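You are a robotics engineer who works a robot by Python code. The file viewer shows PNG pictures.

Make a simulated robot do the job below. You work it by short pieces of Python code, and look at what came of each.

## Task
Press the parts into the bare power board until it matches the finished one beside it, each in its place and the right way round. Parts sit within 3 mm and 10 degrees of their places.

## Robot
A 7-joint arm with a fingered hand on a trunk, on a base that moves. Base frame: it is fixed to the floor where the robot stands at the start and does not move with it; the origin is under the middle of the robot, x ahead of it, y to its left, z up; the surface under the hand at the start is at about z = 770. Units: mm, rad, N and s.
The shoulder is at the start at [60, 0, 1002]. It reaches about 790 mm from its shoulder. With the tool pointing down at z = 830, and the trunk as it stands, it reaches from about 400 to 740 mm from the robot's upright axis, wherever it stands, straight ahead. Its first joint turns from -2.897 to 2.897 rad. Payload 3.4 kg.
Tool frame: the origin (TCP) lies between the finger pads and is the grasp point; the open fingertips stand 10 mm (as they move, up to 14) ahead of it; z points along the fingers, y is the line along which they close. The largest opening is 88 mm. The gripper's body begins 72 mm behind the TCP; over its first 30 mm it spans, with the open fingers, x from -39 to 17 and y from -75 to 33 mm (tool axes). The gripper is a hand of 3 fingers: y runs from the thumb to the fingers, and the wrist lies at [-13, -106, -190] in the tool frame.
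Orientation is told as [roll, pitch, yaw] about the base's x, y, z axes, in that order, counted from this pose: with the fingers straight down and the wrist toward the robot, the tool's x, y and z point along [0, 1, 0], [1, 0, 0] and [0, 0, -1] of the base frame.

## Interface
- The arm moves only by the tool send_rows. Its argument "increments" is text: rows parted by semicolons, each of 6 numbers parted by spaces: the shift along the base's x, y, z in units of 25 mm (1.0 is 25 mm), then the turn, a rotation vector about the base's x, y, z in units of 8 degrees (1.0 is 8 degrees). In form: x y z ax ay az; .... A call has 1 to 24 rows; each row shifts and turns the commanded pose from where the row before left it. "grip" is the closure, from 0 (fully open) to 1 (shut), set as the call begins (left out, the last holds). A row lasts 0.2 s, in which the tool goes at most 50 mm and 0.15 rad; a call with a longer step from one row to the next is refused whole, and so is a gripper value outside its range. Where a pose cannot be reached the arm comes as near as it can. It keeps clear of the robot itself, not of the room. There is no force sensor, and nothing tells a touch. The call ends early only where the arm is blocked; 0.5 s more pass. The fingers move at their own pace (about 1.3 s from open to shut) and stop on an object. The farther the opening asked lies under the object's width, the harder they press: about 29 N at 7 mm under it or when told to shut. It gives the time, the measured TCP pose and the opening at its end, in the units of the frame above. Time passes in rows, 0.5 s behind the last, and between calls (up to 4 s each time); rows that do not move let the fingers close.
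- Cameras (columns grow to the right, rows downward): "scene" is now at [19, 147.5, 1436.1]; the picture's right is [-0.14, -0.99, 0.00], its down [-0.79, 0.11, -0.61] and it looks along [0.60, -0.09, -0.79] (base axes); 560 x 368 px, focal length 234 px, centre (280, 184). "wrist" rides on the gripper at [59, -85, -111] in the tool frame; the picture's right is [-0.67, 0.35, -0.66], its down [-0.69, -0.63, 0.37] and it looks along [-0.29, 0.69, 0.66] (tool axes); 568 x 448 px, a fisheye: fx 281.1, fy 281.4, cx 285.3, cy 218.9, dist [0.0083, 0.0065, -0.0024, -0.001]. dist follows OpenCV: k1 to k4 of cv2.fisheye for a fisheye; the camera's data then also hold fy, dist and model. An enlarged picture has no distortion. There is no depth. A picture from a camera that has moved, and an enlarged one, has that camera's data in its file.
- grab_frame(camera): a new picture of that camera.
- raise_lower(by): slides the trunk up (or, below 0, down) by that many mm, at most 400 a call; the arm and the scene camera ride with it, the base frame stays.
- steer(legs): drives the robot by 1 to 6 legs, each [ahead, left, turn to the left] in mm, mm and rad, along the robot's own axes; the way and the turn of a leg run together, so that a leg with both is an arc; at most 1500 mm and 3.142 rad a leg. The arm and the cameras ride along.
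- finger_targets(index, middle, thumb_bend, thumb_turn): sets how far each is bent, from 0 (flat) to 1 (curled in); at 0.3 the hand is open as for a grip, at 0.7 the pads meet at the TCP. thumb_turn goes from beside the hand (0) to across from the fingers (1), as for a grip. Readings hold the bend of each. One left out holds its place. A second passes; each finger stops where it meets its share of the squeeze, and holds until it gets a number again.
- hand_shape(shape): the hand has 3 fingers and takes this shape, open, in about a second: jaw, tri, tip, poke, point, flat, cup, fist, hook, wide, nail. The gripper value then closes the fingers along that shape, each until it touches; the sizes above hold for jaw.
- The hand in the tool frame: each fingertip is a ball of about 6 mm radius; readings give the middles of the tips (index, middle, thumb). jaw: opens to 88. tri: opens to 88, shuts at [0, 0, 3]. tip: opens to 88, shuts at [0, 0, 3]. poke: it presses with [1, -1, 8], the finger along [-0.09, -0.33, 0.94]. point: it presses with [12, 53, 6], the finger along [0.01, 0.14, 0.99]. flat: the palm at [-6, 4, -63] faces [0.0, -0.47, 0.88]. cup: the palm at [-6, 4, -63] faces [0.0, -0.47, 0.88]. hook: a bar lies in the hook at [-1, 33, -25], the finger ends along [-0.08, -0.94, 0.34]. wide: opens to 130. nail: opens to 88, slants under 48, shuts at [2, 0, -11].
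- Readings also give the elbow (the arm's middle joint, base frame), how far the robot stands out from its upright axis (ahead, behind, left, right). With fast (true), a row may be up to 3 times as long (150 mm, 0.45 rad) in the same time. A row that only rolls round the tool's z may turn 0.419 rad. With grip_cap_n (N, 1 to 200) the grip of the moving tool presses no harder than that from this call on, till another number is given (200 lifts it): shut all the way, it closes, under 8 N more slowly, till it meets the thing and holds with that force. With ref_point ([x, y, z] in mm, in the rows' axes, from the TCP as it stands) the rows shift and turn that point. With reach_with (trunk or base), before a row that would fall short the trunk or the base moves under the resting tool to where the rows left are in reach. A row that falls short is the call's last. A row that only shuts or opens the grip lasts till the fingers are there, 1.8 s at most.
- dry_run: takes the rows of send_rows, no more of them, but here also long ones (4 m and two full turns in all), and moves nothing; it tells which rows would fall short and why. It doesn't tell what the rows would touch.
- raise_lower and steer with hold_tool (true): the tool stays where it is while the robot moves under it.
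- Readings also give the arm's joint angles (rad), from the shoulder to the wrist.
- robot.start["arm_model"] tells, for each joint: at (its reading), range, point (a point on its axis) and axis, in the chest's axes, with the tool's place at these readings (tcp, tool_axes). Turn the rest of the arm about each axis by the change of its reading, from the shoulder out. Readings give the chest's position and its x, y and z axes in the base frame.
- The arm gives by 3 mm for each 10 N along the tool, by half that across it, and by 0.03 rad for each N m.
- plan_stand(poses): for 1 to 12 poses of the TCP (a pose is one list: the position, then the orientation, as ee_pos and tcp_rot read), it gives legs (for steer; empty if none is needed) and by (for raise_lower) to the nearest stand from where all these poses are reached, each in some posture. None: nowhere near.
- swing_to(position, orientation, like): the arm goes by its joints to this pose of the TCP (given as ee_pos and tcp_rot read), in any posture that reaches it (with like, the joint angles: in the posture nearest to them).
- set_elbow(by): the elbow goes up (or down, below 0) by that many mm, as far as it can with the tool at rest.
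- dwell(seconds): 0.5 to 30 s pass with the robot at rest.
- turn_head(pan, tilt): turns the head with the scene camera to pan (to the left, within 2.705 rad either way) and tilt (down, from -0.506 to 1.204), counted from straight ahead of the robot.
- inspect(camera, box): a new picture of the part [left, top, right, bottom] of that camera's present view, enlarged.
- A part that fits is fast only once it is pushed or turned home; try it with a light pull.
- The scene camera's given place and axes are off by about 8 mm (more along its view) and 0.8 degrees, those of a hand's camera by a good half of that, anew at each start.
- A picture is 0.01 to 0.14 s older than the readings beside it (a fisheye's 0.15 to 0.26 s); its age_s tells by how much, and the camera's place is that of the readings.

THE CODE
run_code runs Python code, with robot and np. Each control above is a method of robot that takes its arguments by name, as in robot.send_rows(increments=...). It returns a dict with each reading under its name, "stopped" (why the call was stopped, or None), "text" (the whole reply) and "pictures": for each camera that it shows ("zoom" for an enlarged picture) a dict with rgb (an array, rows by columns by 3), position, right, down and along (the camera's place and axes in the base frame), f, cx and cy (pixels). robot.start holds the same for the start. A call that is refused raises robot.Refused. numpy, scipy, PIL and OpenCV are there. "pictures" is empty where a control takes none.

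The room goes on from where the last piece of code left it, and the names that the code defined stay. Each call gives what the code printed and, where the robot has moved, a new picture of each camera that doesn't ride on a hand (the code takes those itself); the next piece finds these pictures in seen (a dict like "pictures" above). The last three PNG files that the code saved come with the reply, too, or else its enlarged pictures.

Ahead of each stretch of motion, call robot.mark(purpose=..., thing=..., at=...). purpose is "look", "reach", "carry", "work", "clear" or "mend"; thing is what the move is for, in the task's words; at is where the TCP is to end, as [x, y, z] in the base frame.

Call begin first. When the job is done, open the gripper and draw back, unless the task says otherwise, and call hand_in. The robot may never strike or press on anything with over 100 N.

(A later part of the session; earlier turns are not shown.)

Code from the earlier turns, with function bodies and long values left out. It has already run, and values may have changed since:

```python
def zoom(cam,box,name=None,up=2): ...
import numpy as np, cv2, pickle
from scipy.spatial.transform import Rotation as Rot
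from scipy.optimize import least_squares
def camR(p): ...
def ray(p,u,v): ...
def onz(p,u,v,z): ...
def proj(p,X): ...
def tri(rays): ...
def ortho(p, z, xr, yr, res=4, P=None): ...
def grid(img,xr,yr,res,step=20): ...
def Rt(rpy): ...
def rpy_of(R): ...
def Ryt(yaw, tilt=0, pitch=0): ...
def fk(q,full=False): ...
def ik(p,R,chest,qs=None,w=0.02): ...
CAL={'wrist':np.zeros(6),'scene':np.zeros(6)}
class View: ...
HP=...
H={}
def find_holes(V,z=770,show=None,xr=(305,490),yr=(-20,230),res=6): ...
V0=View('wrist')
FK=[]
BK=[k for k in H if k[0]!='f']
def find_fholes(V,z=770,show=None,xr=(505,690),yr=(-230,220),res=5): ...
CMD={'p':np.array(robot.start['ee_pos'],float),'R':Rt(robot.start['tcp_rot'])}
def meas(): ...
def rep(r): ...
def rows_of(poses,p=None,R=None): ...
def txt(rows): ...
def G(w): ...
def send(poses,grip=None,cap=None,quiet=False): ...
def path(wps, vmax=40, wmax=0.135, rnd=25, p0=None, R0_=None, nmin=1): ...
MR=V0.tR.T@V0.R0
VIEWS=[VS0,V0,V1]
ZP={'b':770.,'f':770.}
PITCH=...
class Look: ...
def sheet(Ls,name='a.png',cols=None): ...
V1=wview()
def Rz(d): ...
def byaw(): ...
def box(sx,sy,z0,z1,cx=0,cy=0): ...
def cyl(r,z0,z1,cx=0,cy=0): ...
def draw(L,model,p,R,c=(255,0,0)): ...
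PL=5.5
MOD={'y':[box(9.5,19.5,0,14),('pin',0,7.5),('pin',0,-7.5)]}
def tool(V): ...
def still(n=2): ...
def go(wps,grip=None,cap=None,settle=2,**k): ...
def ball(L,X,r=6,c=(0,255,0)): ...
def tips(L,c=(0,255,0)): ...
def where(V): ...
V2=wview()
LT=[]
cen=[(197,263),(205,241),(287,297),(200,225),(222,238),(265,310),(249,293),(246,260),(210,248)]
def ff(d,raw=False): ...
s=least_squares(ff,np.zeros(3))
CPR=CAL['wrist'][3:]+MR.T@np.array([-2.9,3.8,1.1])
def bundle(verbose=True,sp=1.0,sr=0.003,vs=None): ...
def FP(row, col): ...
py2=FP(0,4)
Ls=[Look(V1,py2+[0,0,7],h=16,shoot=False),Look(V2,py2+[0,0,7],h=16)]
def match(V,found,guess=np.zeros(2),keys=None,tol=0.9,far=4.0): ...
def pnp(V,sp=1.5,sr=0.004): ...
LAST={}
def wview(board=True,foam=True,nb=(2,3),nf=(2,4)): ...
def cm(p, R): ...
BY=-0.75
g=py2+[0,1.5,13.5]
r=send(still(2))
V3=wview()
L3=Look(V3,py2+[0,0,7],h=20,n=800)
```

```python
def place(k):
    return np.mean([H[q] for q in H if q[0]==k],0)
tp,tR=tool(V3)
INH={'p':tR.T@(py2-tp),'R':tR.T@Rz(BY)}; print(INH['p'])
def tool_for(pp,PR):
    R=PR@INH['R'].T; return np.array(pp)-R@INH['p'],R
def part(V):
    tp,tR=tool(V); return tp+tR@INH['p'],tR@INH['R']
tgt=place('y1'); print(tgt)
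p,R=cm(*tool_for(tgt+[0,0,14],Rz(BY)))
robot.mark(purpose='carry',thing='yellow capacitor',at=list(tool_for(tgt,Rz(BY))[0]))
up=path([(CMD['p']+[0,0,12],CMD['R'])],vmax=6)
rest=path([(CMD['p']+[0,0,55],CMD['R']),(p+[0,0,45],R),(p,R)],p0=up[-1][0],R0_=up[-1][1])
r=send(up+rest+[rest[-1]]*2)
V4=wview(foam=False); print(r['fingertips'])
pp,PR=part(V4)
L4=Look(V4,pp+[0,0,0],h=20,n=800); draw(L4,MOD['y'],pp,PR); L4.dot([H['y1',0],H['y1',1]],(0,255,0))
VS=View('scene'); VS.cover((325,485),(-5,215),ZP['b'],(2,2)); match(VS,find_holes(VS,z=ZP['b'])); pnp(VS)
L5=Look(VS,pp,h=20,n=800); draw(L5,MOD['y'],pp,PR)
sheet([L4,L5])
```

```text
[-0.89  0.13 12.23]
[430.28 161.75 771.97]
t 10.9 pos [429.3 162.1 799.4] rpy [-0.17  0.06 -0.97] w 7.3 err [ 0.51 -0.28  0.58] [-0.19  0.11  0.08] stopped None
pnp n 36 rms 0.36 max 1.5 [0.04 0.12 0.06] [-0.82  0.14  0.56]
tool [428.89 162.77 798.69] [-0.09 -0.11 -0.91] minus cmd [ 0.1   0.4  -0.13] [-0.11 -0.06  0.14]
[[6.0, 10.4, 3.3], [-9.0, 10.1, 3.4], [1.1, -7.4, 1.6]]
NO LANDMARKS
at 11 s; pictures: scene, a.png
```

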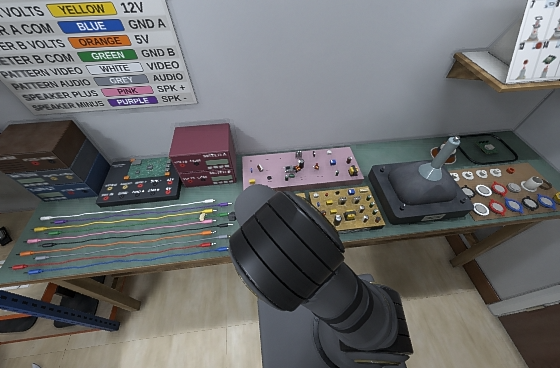

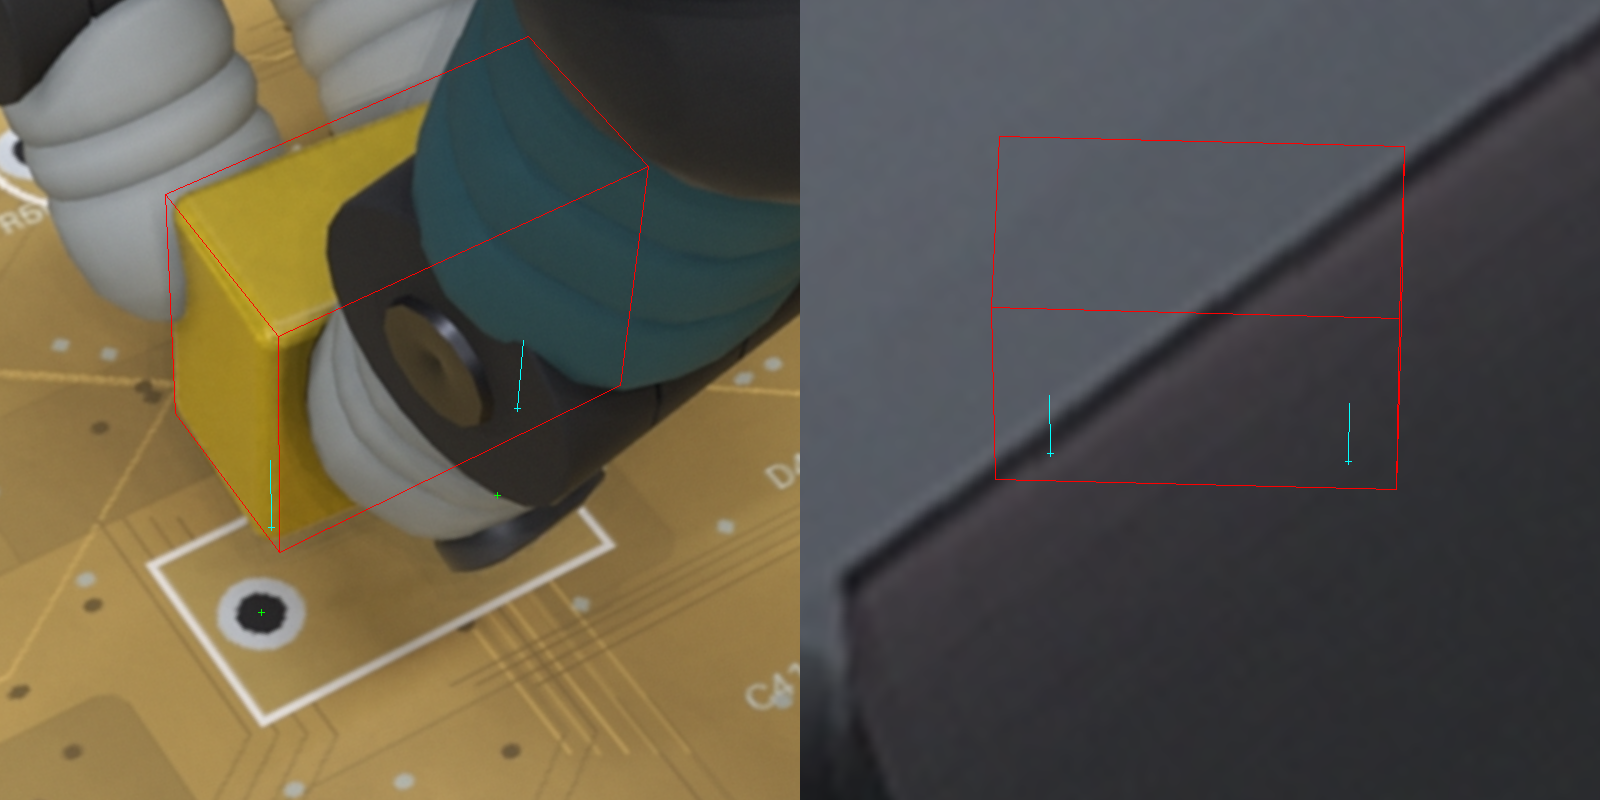

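```python
from scipy.ndimage import map_coordinates, gaussian_filter
def sdf(model,X):
    out=np.full(X.shape[:-1],1e3)
    for m in model:
        if m[0]=='box':
            _,sx,sy,z0,z1,cx,cy=m[:7]; rr=m[7] if len(m)>7 else 0.05
            q=np.abs(X-[cx,cy,(z0+z1)/2])-(np.array([sx,sy,z1-z0])/2-rr)
        elif m[0]=='cyl':
            _,r,z0,z1,cx,cy=m[:6]; rr=m[6] if len(m)>6 else 0.05
            q=np.stack([np.hypot(X[...,0]-cx,X[...,1]-cy)-(r-rr),np.abs(X[...,2]-(z0+z1)/2)-((z1-z0)/2-rr)],-1)
        elif m[0]=='disc':   # axis along x: radius, thickness, centre z, rounding
            _,r,th,cz,rr=m
            q=np.stack([np.hypot(X[...,1],X[...,2]-cz)-(r-rr),np.abs(X[...,0])-(th/2-rr)],-1)
        else: continue
        out=np.minimum(out,np.linalg.norm(np.maximum(q,0),axis=-1)+np.minimum(q.max(-1),0)-rr)
    return out
def snap(L,polys,w=7,step=18):
    g=gaussian_filter(L.img.astype(float),(1.2,1.2,0)); pts=[]
    for pl in polys:
        pl=np.array(pl,float)
        for a,b in zip(pl[:-1],pl[1:]):
            e=b-a; l=np.linalg.norm(e); e/=l; nn=np.array([-e[1],e[0]]); n=max(1,int(l/step))
            for t in (np.arange(n)+.5)/n:
                c=a+t*l*e
                if w==0: pts.append(c); continue
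                s=np.arange(-w,w+.01,.25); prof=0
                for o in(-3,0,3):
                    P=c+o*e+s[:,None]*nn-.5
                    prof=prof+np.stack([map_coordinates(g[...,k],[P[:,1],P[:,0]],order=1,mode='nearest') for k in range(3)],1)
                gr=np.linalg.norm(prof[8:]-prof[:-8],axis=1); i=gr.argmax()
                if 0<i<len(gr)-1: pts.append(c+s[i+4]*nn)
    return np.array(pts)
def silres(model,p,R,L,pts):
    rs=[L.ray(*c) for c in pts]; o=(rs[0][0]-p)@R; d=np.array([r[1] for r in rs])@R
    t=((np.array([0,0,8.])-o)@d.T)[:,None]+np.arange(-30,30,0.5)[None]
    v=sdf(model,o+t[...,None]*d[:,None]); tb=t[np.arange(len(d)),v.argmin(1)]
    t=tb[:,None]+np.arange(-.5,.51,0.02)[None]
    return sdf(model,o+t[...,None]*d[:,None]).min(1)
def outline(L,model,p,R,c=(255,0,0),pins=True):
    n=140; u,v=np.meshgrid((np.arange(n)+.5)*L.n/n,(np.arange(n)+.5)*L.n/n); Rc,pc=L.V.pose()
    d=np.c_[(u.ravel()-L.n/2)/L.f,(v.ravel()-L.n/2)/L.f,np.ones(n*n)]@(R.T@Rc@L.B).T; d/=np.linalg.norm(d,axis=1)[:,None]; o=(pc-p)@R
    t=((np.array([0,0,8.])-o)@d.T)[:,None]+np.arange(-26,26,0.4)[None]
    m=sdf(model,(o+t[...,None]*d[:,None]).astype(np.float32)).min(1).reshape(n,n)
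    m=cv2.resize(m.astype(np.float32),(L.n,L.n),interpolation=cv2.INTER_CUBIC)<0.04
    for cc in cv2.findContours(m.astype(np.uint8),cv2.RETR_EXTERNAL,cv2.CHAIN_APPROX_NONE)[0]:
        q=[tuple(x) for x in cc[:,0]]
        if len(q)>1: L.d.line(q+[q[0]],fill=c)
    if pins: draw(L,[m for m in model if m[0] in('pin','line')],p,R,c)
def mark_pts(L,pts,c=(0,255,0)):
    for u,v in pts: L.d.ellipse([u-2.5,v-2.5,u+1.5,v+1.5],outline=c)
_draw=draw
def draw(L,model,p,R,c=(255,0,0)): _draw(L,[m[:7] if m[0]=='box' else m[:6] if m[0]=='cyl' else m for m in model],p,R,c)
pa=snap(Ls[0],[[(130,263),(455,88)],[(490,92),(580,205)],[(587,240),(571,395)],[(555,420),(250,590)],[(215,585),(125,465)],[(117,440),(115,295)]])
pb=snap(Ls[1],[[(125,250),(390,118)],[(112,280),(116,445)],[(125,475),(215,592)],[(245,592),(450,484)]])
ym=lambda x:[box(x[0],x[1],x[4],x[2])+(x[3],)]
s=least_squares(lambda x:np.r_[silres(ym(x),py2,Rz(BY),Ls[0],pa),silres(ym(x),py2,Rz(BY),Ls[1],pb),(x[3]-1)*.2,x[4]*.2],[9.5,19.5,15.5,1,0],diff_step=1e-3,loss='soft_l1',f_scale=.1); print(s.x,np.std(s.fun))
MOD['y']=ym(s.x)+[('pin',0,7.5),('pin',0,-7.5)]
for L,q in zip(Ls,(pa,pb)): L.reset(); outline(L,MOD['y'],py2,Rz(BY)); mark_pts(L,q)
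sheet(Ls,'a.png')
L4.reset(); outline(L4,MOD['y'],*part(V4)); sheet([L4],'b.png')
```

```text
[10.06 19.73 15.88  0.98 -0.52] 0.06443719445931298
at 11 s; pictures: a.png, b.png
```

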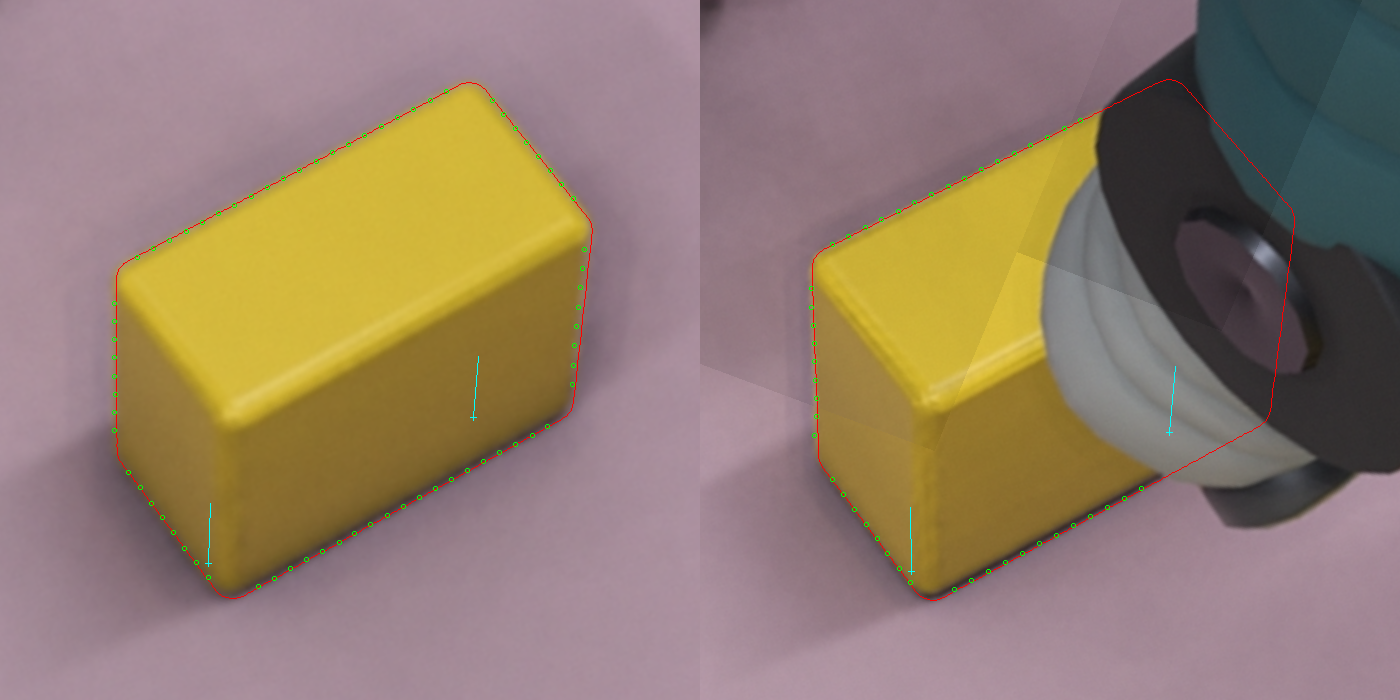

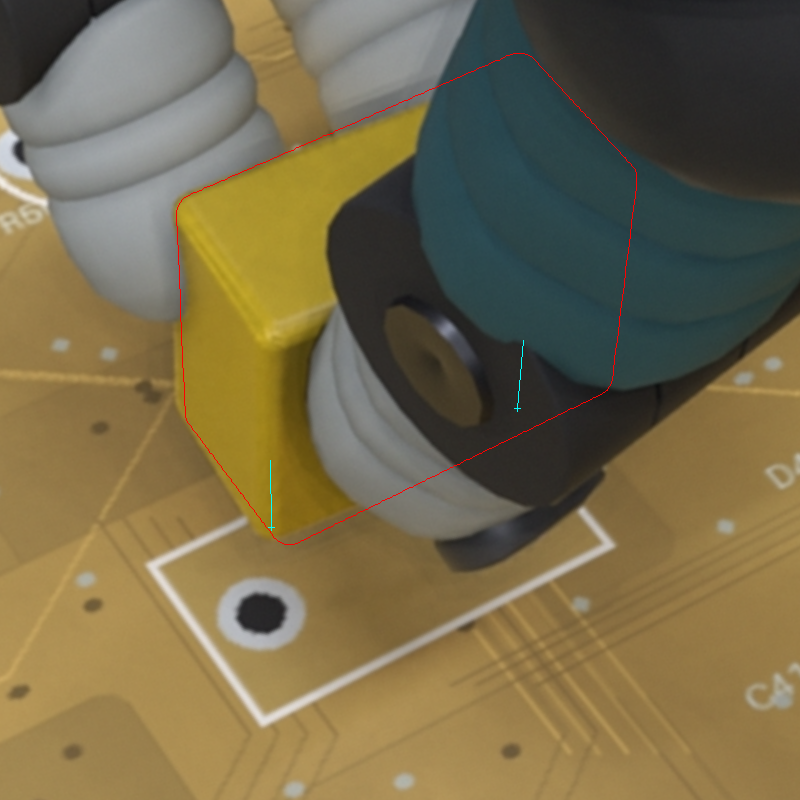

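```python
def fit_inhand(L,model,polys,sd=(0.5,0.6,0.5,3,1.5,2),w=7,pts3=None,piv=(0,0,3),apply=True,sig=0.1):
    pts=snap(L,polys,w) if polys else np.zeros((0,2)); tp,tR=tool(L.V); p0,R0_=INH['p'].copy(),INH['R'].copy(); piv=np.array(piv,float); sd=np.array(sd,float)
    def pose(x):
        dR=Rot.from_rotvec(np.radians(x[3:])).as_matrix(); return piv+dR@(p0-piv)+x[:3],dR@R0_
    def f(x):
        p,R=pose(x); e=silres(model,tp+tR@p,tR@R,L,pts)/sig if len(pts) else np.zeros(0)
        e=e/(1+(e/1.5)**2)**0.3*0.6; out=[e,x/sd]
        for X,uv in (pts3 or []): out.append((L.uv(tp+tR@(p+R@np.array(X,float)))[0]-uv)/2.5)
        return np.concatenate(out)
    def jac(x):
        return np.array([(f(x+h)-f(x-h))/0.04 for h in np.eye(6)*0.02]).T
    s=least_squares(f,np.zeros(6),jac=jac); cov=np.linalg.inv(s.jac.T@s.jac)
    p,R=pose(s.x); print('fit',s.x,'sd',np.sqrt(np.diag(cov)),'rms',np.sqrt(np.mean(s.fun[:max(1,len(pts))]**2)).round(2),'pin shift (tool)',p+R@[0,0,-PL]-p0-R0_@[0,0,-PL])
    if apply: INH['p'],INH['R']=p,R
    L.reset(); outline(L,model,tp+tR@p,tR@R); mark_pts(L,pts)
    return p,R
fit_inhand(L4,MOD['y'],[[(195,197),(420,108)],[(175,325),(176,395)],[(185,420),(255,525)],[(290,533),(345,507)]])
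sheet([L4],'b.png')
pp,PR=part(V4); print(pp-tgt,np.degrees(Rot.from_matrix(PR).as_rotvec()))
```

```text
fit [ 0.24  0.01  0.19 -3.6   0.69  2.28] sd [0.19 0.31 0.4  1.09 1.24 1.17] rms 0.17 pin shift (tool) [0.4  0.9  0.16]
[-0.68  0.44 14.31] [ 0.6  -3.59 -3.03]
at 11 s; pictures: b.png
```

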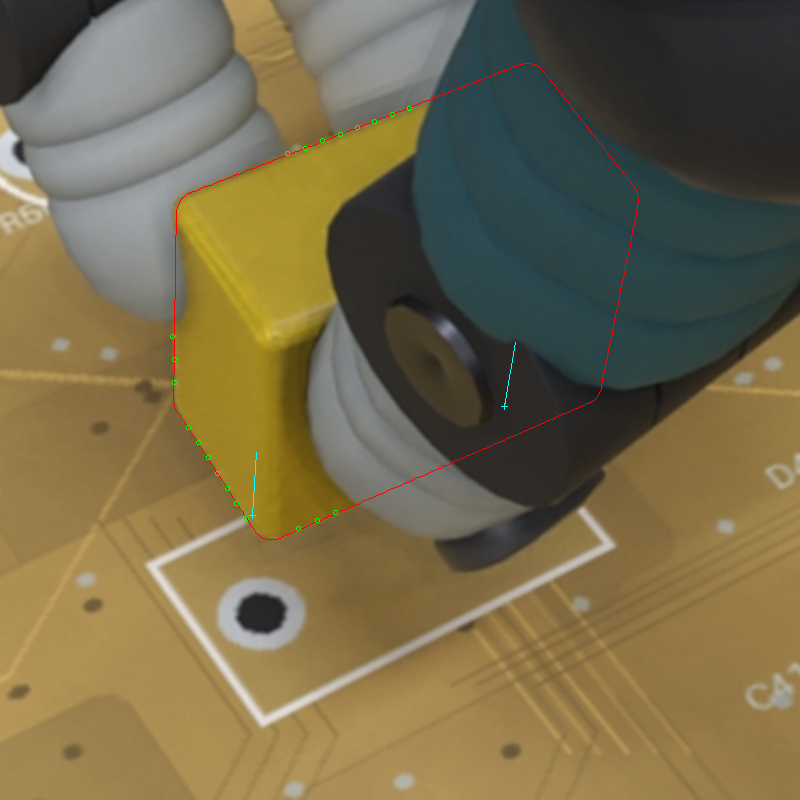

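```python
def status(V,k,tgt=None,yaw=0):
    pp,PR=part(V); tgt=TGT[k] if tgt is None else tgt
    print('part-target',pp-tgt,'tips',pp+PR@[0,0,-PL]-tgt,'rot',np.degrees(Rot.from_matrix(PR@Rz(BY+yaw).T).as_rotvec())); return pp,PR
TGT={k:place(k) for k in HP}
def over(k,dz,yaw=0,off=(0,0)): return cm(*tool_for(TGT[k]+[off[0],off[1],dz],Rz(BY+yaw)))
def near(V,X,rad=55,z=None):
    # landmarks near X only
    pass
def bview(k,model,h=20,yaw=0,name='a.png',n=800,dz=0):
    V=wview(foam=False); pp,PR=status(V,k,yaw=yaw)
    L=Look(V,pp+[0,0,dz],h=h,n=n); outline(L,model,pp,PR); L.dot([H[q] for q in H if q[0]==k],(0,255,0)); sheet([L],name); return L
r=go([over('y1',7.5)],vmax=5)
L=bview('y1',MOD['y'])
```

```text
t 12.3 pos [431.7 162.1 793.8] rpy [-0.46  3.44  1.2 ] w 7.3 err [1.47 0.05 1.78] [ 0.08 -0.1  -0.03] stopped None
pnp n 36 rms 0.43 max 2.5 [-0.04  0.11 -0.08] [-0.78  0.98  0.22]
tool [431.59 162.44 791.49] [-0.39  3.39  1.24] minus cmd [ 1.37  0.39 -0.53] [ 0.15 -0.15  0.01]
part-target [1.28 0.05 7.1 ] tips [1.29 0.07 1.6 ] rot [ 0.26 -0.09 -0.13]
at 12 s; pictures: scene, a.png
```

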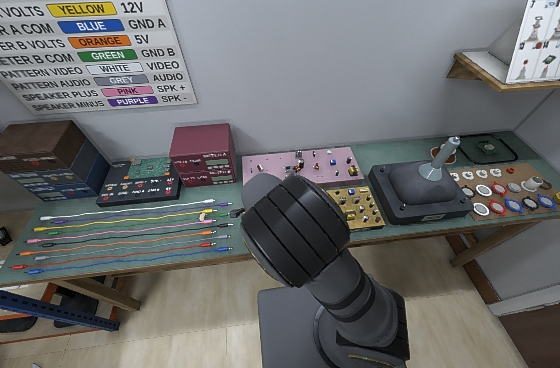

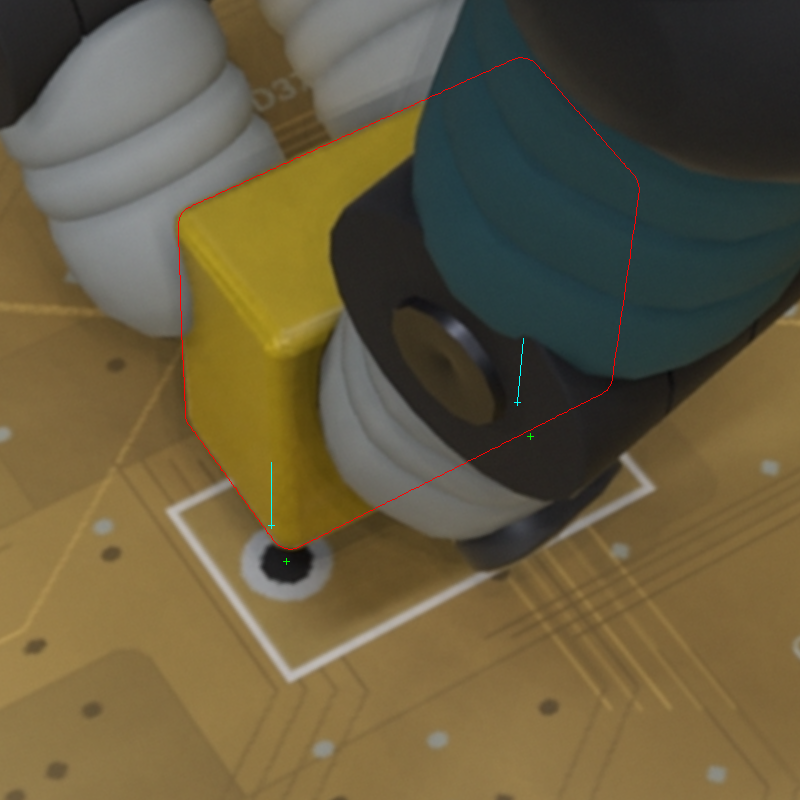

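```python
r=go([over('y1',6.3)],vmax=5,settle=1)
L=bview('y1',MOD['y'])
```

```text
t 13.4 pos [430.4 161.8 792.6] rpy [-0.92  3.5   1.03] w 6.1 err [ 1.44 -0.26  1.38] [-0.12 -0.14 -0.3 ] stopped None
pnp n 36 rms 0.50 max 1.9 [0.06 0.09 0.02] [-1.1   0.09  0.5 ]
tool [430.53 162.33 791.65] [-0.9   3.44  1.2 ] minus cmd [1.57 0.27 0.43] [-0.1  -0.2  -0.13]
part-target [ 0.21 -0.17  7.26] tips [ 0.21 -0.2   1.76] rot [-0.25 -0.05 -0.14]
at 13 s; pictures: scene, a.png
```

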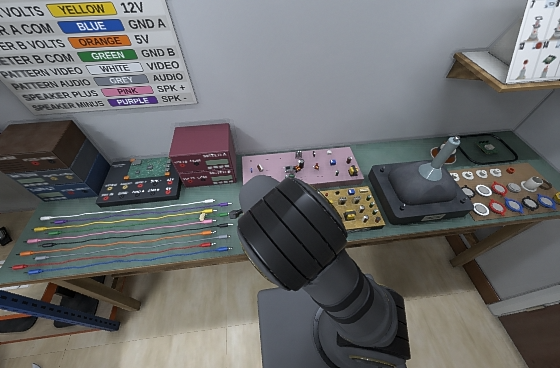

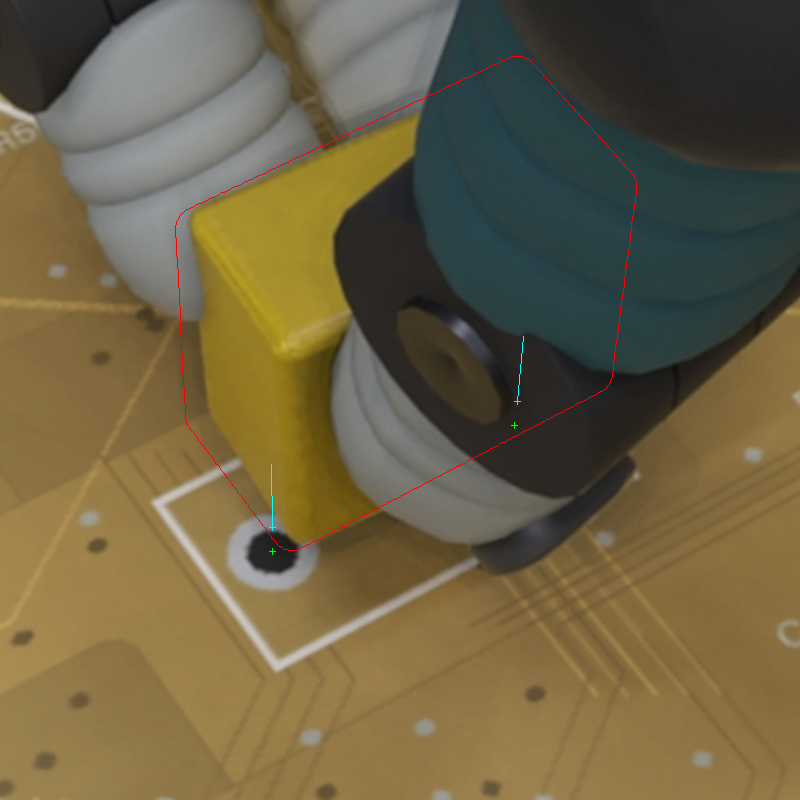

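```python
print(r['fingertips'],r['bend'])
Lold=L
L=bview('y1',MOD['y'])
Ls=[Look(V,[561,113,779],h=14,shoot=False) for V in (V0,V1,V2)]
sheet(Ls,'b.png')
```

```text
[[4.6, 9.1, 2.7], [-8.7, 8.8, 2.6], [1.3, -7.9, 2.0]] [0.67, 0.68, 0.69, 1.0]
pnp n 36 rms 0.50 max 1.9 [0.06 0.1  0.02] [-1.1   0.09  0.5 ]
tool [430.53 162.33 791.65] [-0.9   3.44  1.2 ] minus cmd [1.57 0.27 0.43] [-0.1  -0.2  -0.13]
part-target [ 0.21 -0.17  7.26] tips [ 0.21 -0.2   1.76] rot [-0.25 -0.05 -0.14]
at 13 s; pictures: a.png
```

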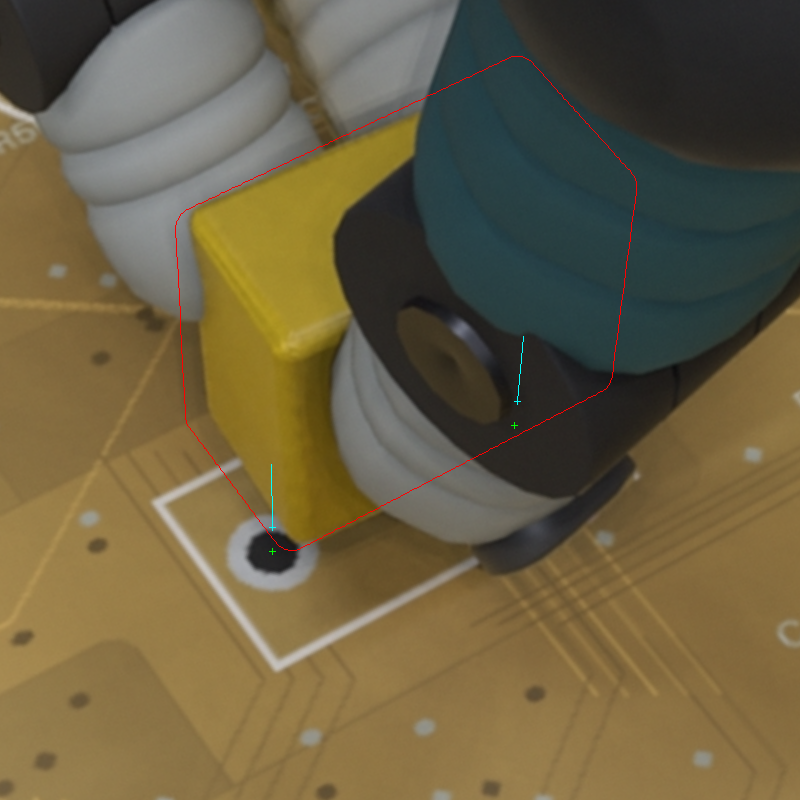

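```python
sheet(Ls[1:],'b.png')
fit_inhand(L,MOD['y'],[[(215,200),(415,113)],[(200,325),(207,400)],[(215,422),(290,530)],[(325,535),(372,513)]])
sheet([L]); status(L.V,'y1')
```

```text
fit [-0.82 -0.52 -0.05 -0.11 -0.58  2.61] sd [0.2  0.31 0.4  0.98 1.13 1.08] rms 0.26 pin shift (tool) [-1.02 -0.52 -0.06]
part-target [-0.3  -1.13  7.37] tips [-0.28 -1.22  1.87] rot [-0.99 -0.22 -2.71]
at 13 s; pictures: b.png, a.png
```

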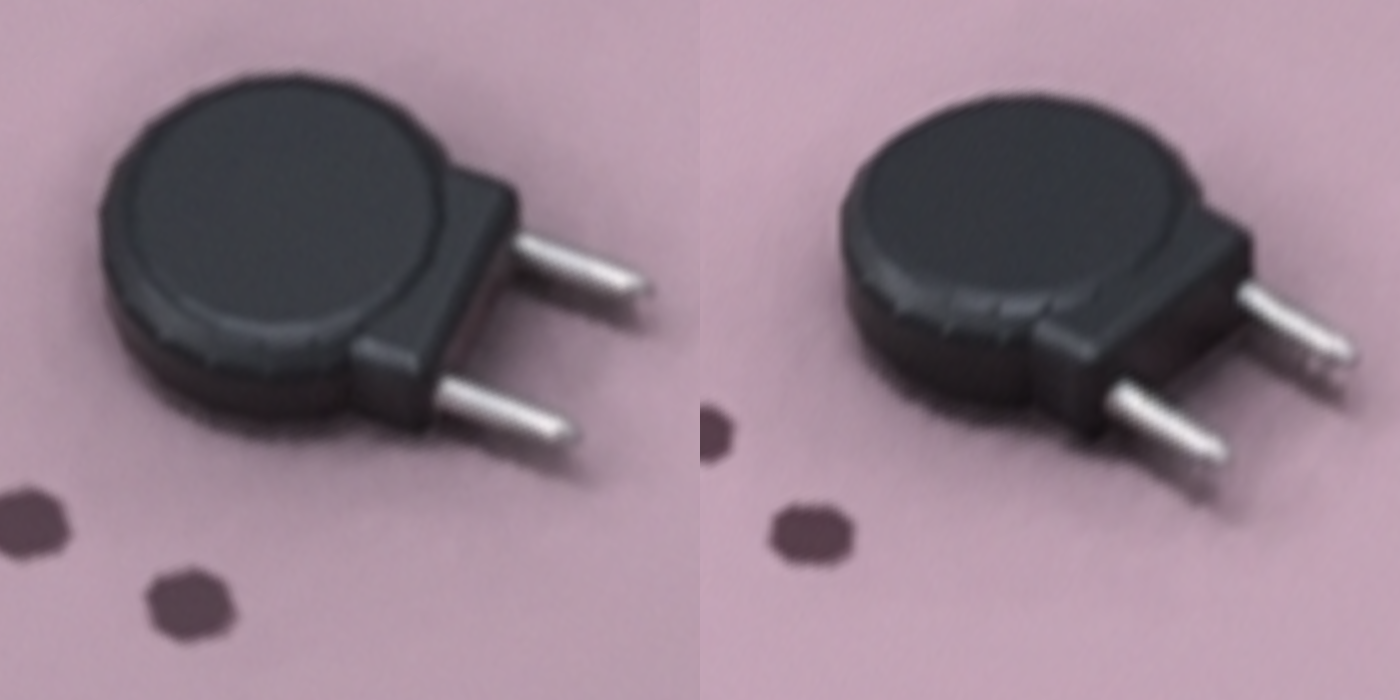

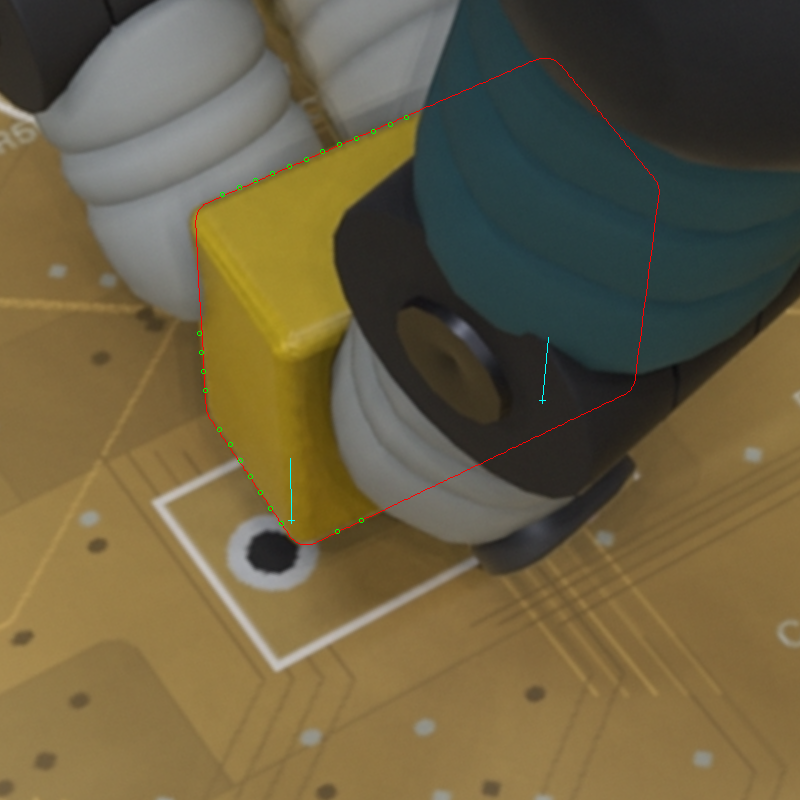

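```python
PL=6.0
r=go([over('y1',6.8)],vmax=5,settle=1); print(r['fingertips'],r['bend'])
L=bview('y1',MOD['y'])
```

```text
t 14.3 pos [431.9 161.6 791.4] rpy [0.11 3.55 4.01] w 6.0 err [ 2.67 -1.4   0.72] [-0.08 -0.26 -0.09] stopped None
[[4.6, 9.1, 2.7], [-8.7, 8.8, 2.6], [1.3, -7.9, 2.0]] [0.67, 0.68, 0.69, 1.0]
pnp n 36 rms 0.52 max 3.1 [-0.02  0.26 -0.27] [-2.03  0.25  0.27]
tool [430.9  163.21 790.49] [-0.16  3.58  4.12] minus cmd [ 1.67  0.21 -0.19] [-0.35 -0.25  0.03]
part-target [ 0.12 -0.11  6.19] tips [ 0.13 -0.14  0.19] rot [-0.24 -0.05  0.16]
at 14 s; pictures: scene, a.png
```

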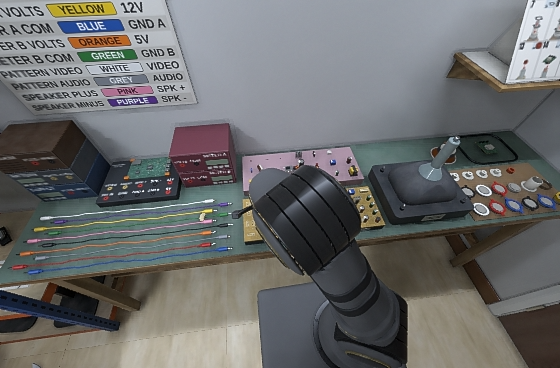

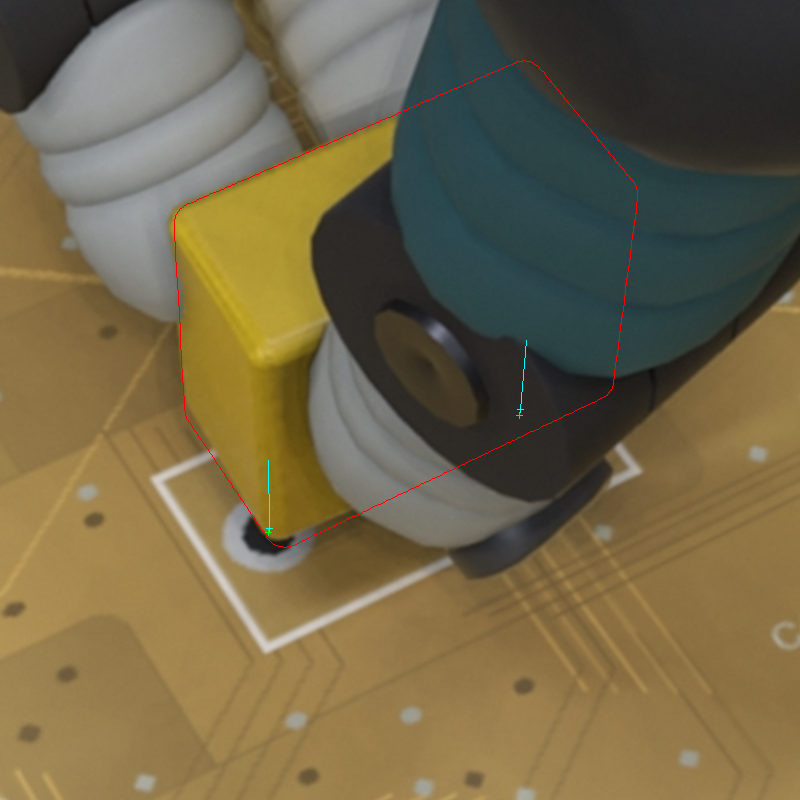

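```python
robot.mark(purpose='work',thing='yellow capacitor',at=list(tool_for(TGT['y1'],Rz(BY))[0]))
r=go([(CMD['p']+[0,0,-4.5],CMD['R'])],vmax=2,settle=1); print(r['fingertips'],r['bend'])
L=bview('y1',MOD['y'])
```

```text
t 15.4 pos [431.8 163.  788.2] rpy [0.11 3.67 3.9 ] w 5.9 err [ 2.57 -0.    2.02] [-0.09 -0.14 -0.21] stopped None
[[4.6, 9.1, 2.7], [-9.9, 8.5, 2.3], [0.2, -7.3, 2.5]] [0.67, 0.67, 0.69, 1.0]
pnp n 35 rms 0.35 max 1.3 [ 0.01  0.07 -0.02] [-0.36  0.27 -0.71]
tool [431.05 162.95 788.18] [0.14 3.56 4.  ] minus cmd [ 1.82 -0.05  1.99] [-0.06 -0.25 -0.11]
part-target [ 0.26 -0.31  3.87] tips [ 0.27 -0.3  -2.13] rot [ 0.05 -0.05  0.02]
at 15 s; pictures: scene, a.png
```

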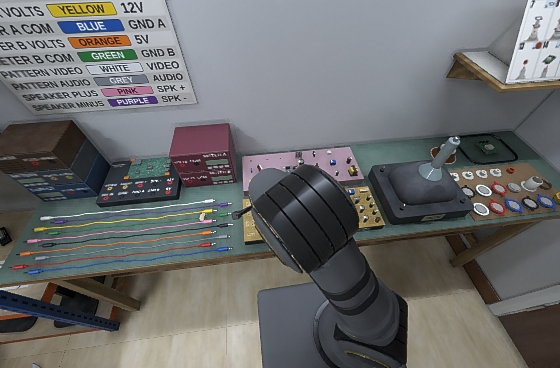

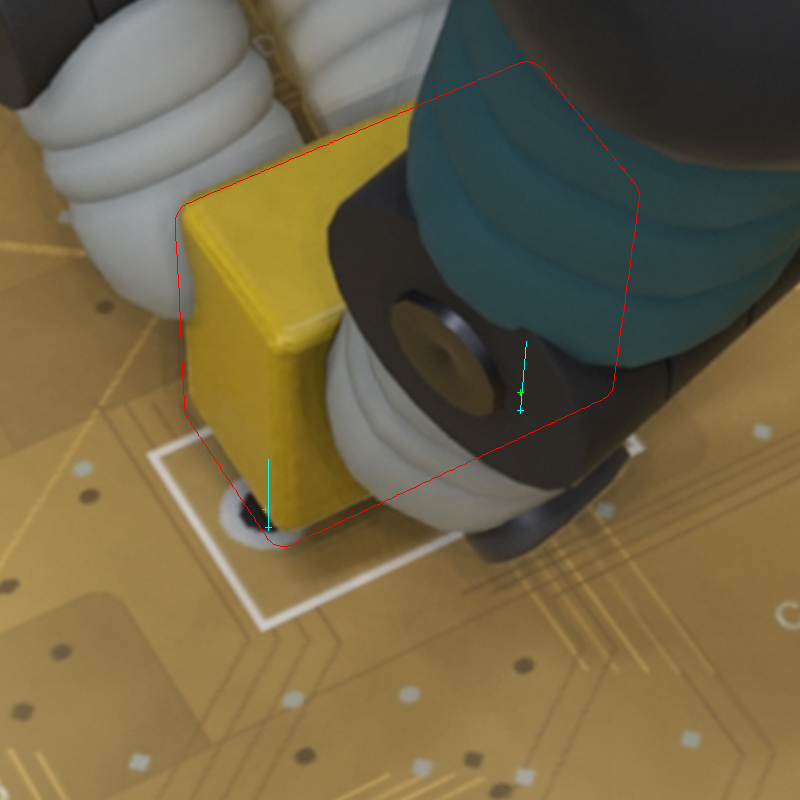

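```python
fit_inhand(L,MOD['y'],[[(205,192),(405,104)],[(187,325),(189,390)],[(197,408),(270,518)],[(305,522),(365,497)]],sd=(0.6,0.6,1.2,3,2,2))
status(L.V,'y1')
L2=Look(L.V,H['y1',0],h=6,n=800)
pp,PR=part(L.V); outline(L2,MOD['y'],pp,PR)
sheet([L,L2])
```

```text
fit [-0.35  0.02 -0.56 -1.65 -0.86 -0.06] sd [0.27 0.46 0.59 0.95 1.36 1.12] rms 0.19 pin shift (tool) [-0.58  0.46 -0.61]
part-target [ 0.62 -0.78  4.44] tips [ 0.8  -0.85 -1.56] rot [-0.69 -1.75  0.13]
at 15 s; pictures: a.png
```

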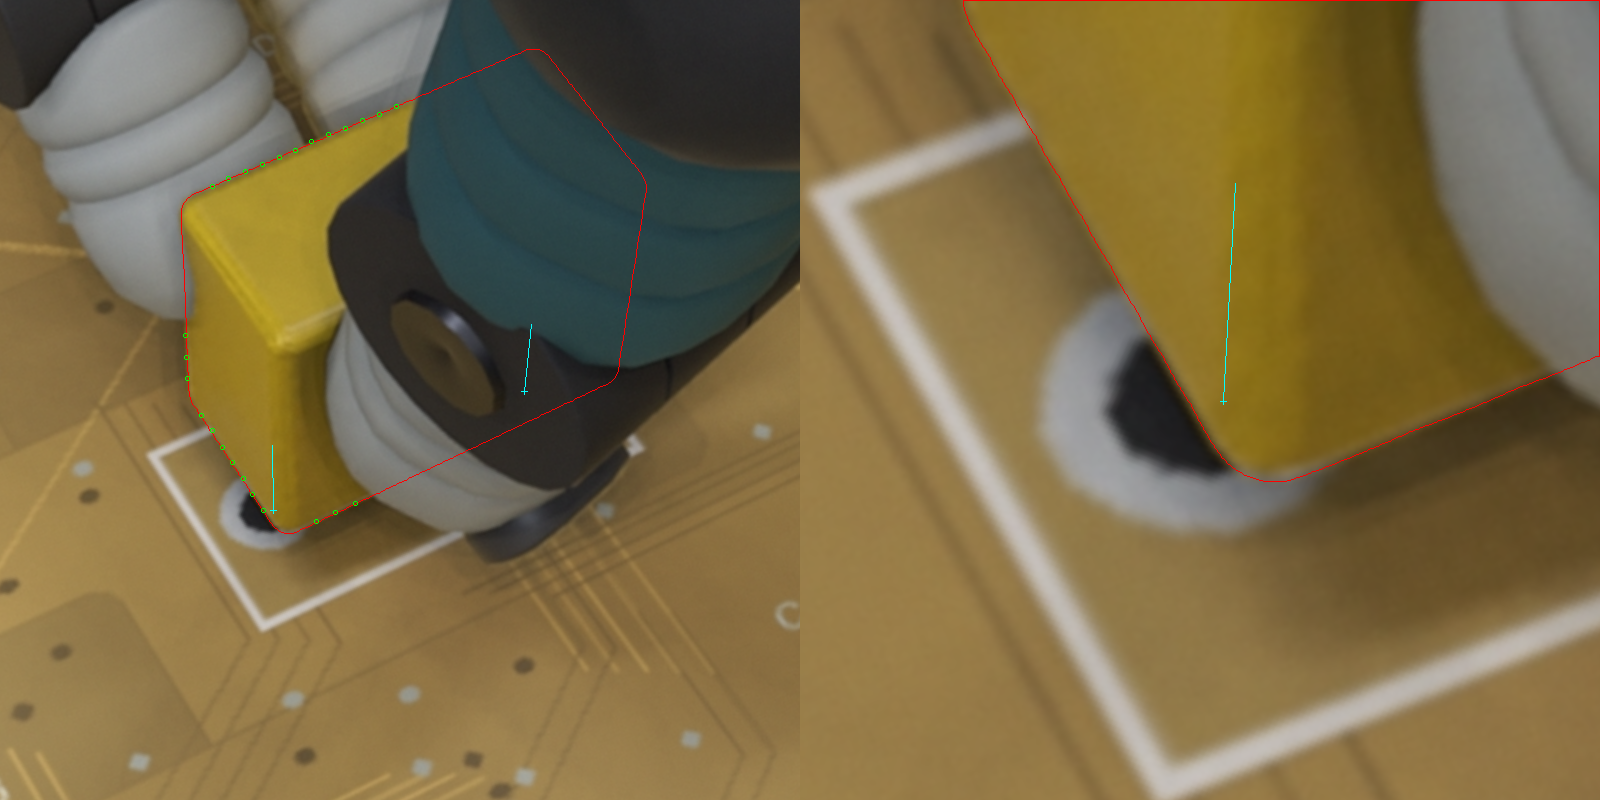

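```python
r=go([(CMD['p']+[0,0,-4.5],CMD['R'])],vmax=2,settle=1); print(r['fingertips'],r['bend'])
L=bview('y1',MOD['y']); outline(L,MOD['y'],TGT['y1'],Rz(BY),(0,0,255),False); sheet([L])
```

```text
t 16.5 pos [431.5 163.2 783.3] rpy [0.17 3.5  3.95] w 5.9 err [2.27 0.2  1.62] [-0.02 -0.31 -0.16] stopped None
[[4.6, 9.1, 2.7], [-9.9, 8.5, 2.3], [0.2, -7.3, 2.5]] [0.67, 0.67, 0.69, 1.0]
pnp n 35 rms 0.36 max 1.4 [ 0.06  0.05 -0.05] [-0.15  0.44 -1.61]
tool [431.36 163.37 784.92] [0.24 3.46 4.04] minus cmd [2.13 0.37 3.24] [ 0.05 -0.34 -0.07]
part-target [ 0.95 -0.34  1.18] tips [ 1.14 -0.4  -4.82] rot [-0.59 -1.85  0.16]
at 17 s; pictures: scene, a.png
```

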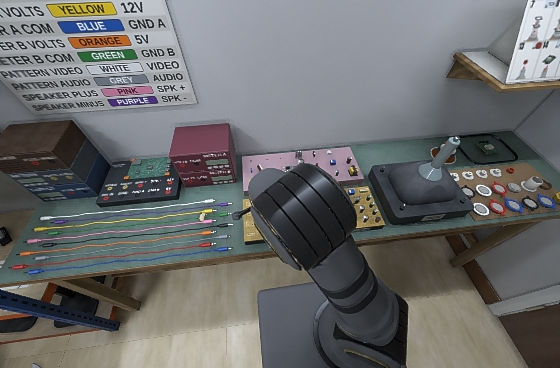

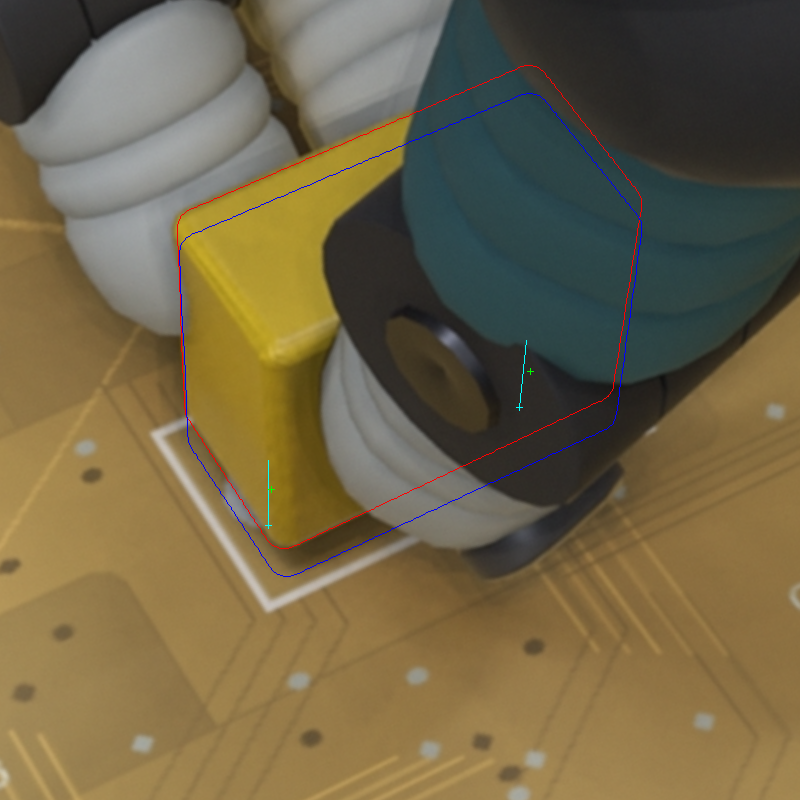

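```python
r=go([(CMD['p']+[-0.3,0,-5],CMD['R'])],vmax=2,settle=1); print(r['fingertips'],r['bend'])
L=bview('y1',MOD['y']); outline(L,MOD['y'],TGT['y1'],Rz(BY),(0,0,255),False); sheet([L])
```

```text
t 17.7 pos [432.1 162.3 783.2] rpy [0.34 3.27 3.9 ] w 7.1 err [ 3.17 -0.7   6.52] [ 0.17 -0.53 -0.22] stopped None
[[4.6, 9.1, 2.7], [-8.7, 8.8, 3.2], [0.2, -7.3, 2.5]] [0.68, 0.68, 0.68, 1.0]
pnp n 35 rms 0.31 max 1.2 [-0.09  0.04  0.06] [-0.7   1.03 -0.25]
tool [431.26 163.18 781.98] [0.3  3.3  4.01] minus cmd [2.33 0.18 5.3 ] [ 0.12 -0.5  -0.1 ]
part-target [ 0.89 -0.52 -1.76] tips [ 1.1  -0.57 -7.76] rot [-0.52 -2.    0.13]
at 18 s; pictures: scene, a.png
```

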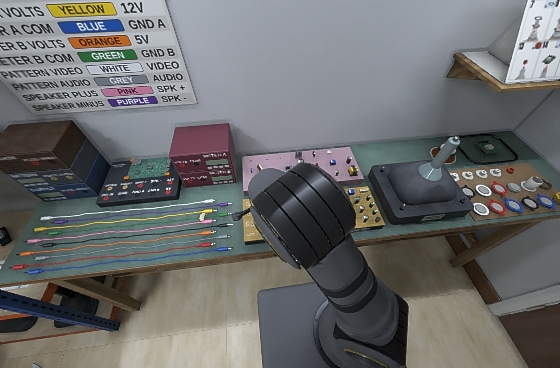

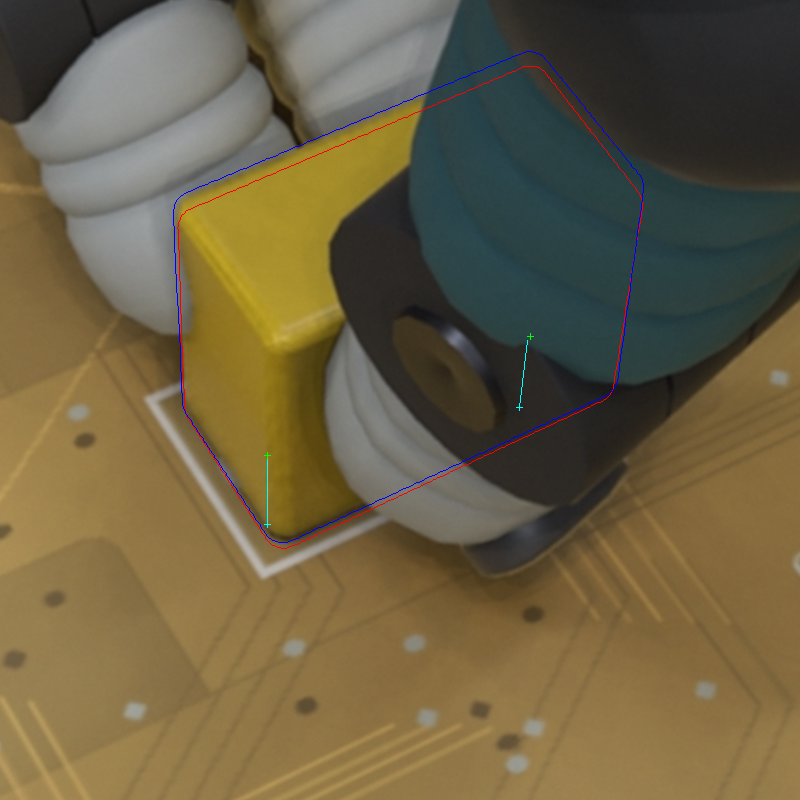

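```python
r=go([(CMD['p']+[0.3,0,7.6],CMD['R'])],vmax=3,settle=1); print(r['fingertips'],r['bend'])
L=bview('y1',MOD['y']); L.reset(); outline(L,MOD['y'],TGT['y1'],Rz(BY),(0,0,255),False); sheet([L])
```

```text
t 19.2 pos [430.4 161.5 784.8] rpy [0.17 3.67 3.84] w 6.8 err [ 1.17 -1.5   0.52] [-0.03 -0.14 -0.27] stopped None
[[4.6, 9.1, 2.7], [-8.7, 8.8, 3.2], [0.2, -7.3, 2.5]] [0.67, 0.67, 0.68, 1.0]
pnp n 35 rms 0.27 max 1.0 [-0.09  0.12  0.04] [-1.55  0.52  0.74]
tool [431.03 162.95 783.29] [0.18 3.56 3.97] minus cmd [ 1.8  -0.05 -1.  ] [-0.01 -0.25 -0.14]
part-target [ 0.6  -0.78 -0.45] tips [ 0.78 -0.84 -6.45] rot [-0.65 -1.75  0.1 ]
at 19 s; pictures: scene, a.png
```

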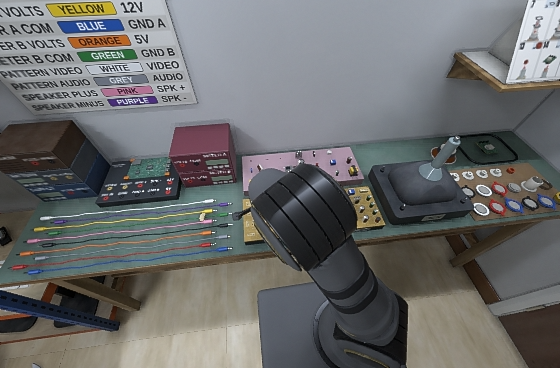

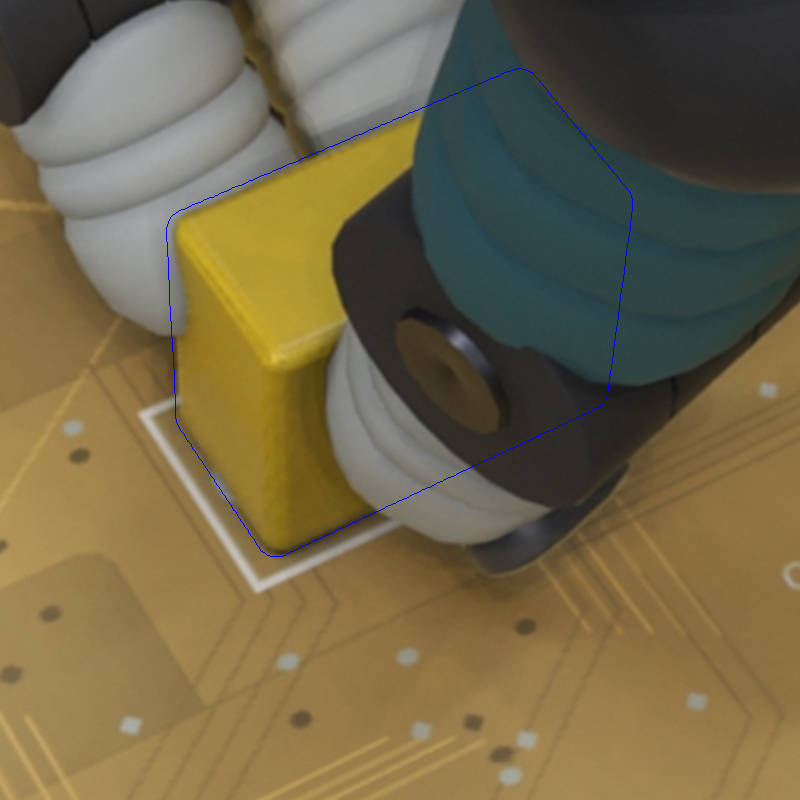

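```python
DONE=['y1']
def pins(k):
    return [('pin',)+tuple((Rz(-BY)@(H[q]-TGT[k]))[:2].round(1)) for q in H if q[0]==k]
for k in HP: print(k,TGT[k],[p[1:] for p in pins(k)] if k in('relay','trafo','choke') else '')
xr,yr=(520,690),(-100,90)
grid(V2.ortho(xr,yr,ZP['f'],8),xr,yr,8,10).save('a.png')
xr,yr=(325,490),(-235,-10)
V1.cover
grid(V1.ortho(xr,yr,ZP['b'],7),xr,yr,7,10).save('b.png')
```

```text
white [465.78 198.3  771.97] 
fuse [466.26 160.26 771.97] 
ntc [466.74 122.2  771.97] 
relay [462.12  75.92 771.97] [(np.float64(5.0), np.float64(4.3)), (np.float64(-5.0), np.float64(4.3)), (np.float64(-0.0), np.float64(-8.7))]
hdr [464.46  27.18 771.97] 
var [428.77 199.78 771.97] 
y1 [430.28 161.75 771.97] 
hs1 [424.68 118.8  771.97] 
hs2 [422.03  70.79 771.97] 
g1 [429.42  24.65 771.97] 
g2 [401.39  25.01 771.97] 
g3 [373.38  25.39 771.97] 
choke [391.72 197.29 771.97] [(np.float64(5.0), np.float64(7.0)), (np.float64(5.0), np.float64(-7.0)), (np.float64(-5.0), np.float64(7.0)), (np.float64(-5.0), np.float64(-7.0))]
y2 [394.21 158.22 771.97] 
trafo [373.55 110.46 771.97] [(np.float64(11.0), np.float64(6.0)), (np.float64(11.0), np.float64(-6.0)), (np.float64(-11.0), np.float64(11.0)), (np.float64(-11.0), np.float64(-11.0))]
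br1 [387.93  65.24 771.97] 
br2 [352.93  65.68 771.97] 
bridge [352.72 198.8  771.97] 
big [357.14 156.7  771.97] 
drum [346.39  25.72 771.97]
at 19 s; pictures: a.png, b.png
```

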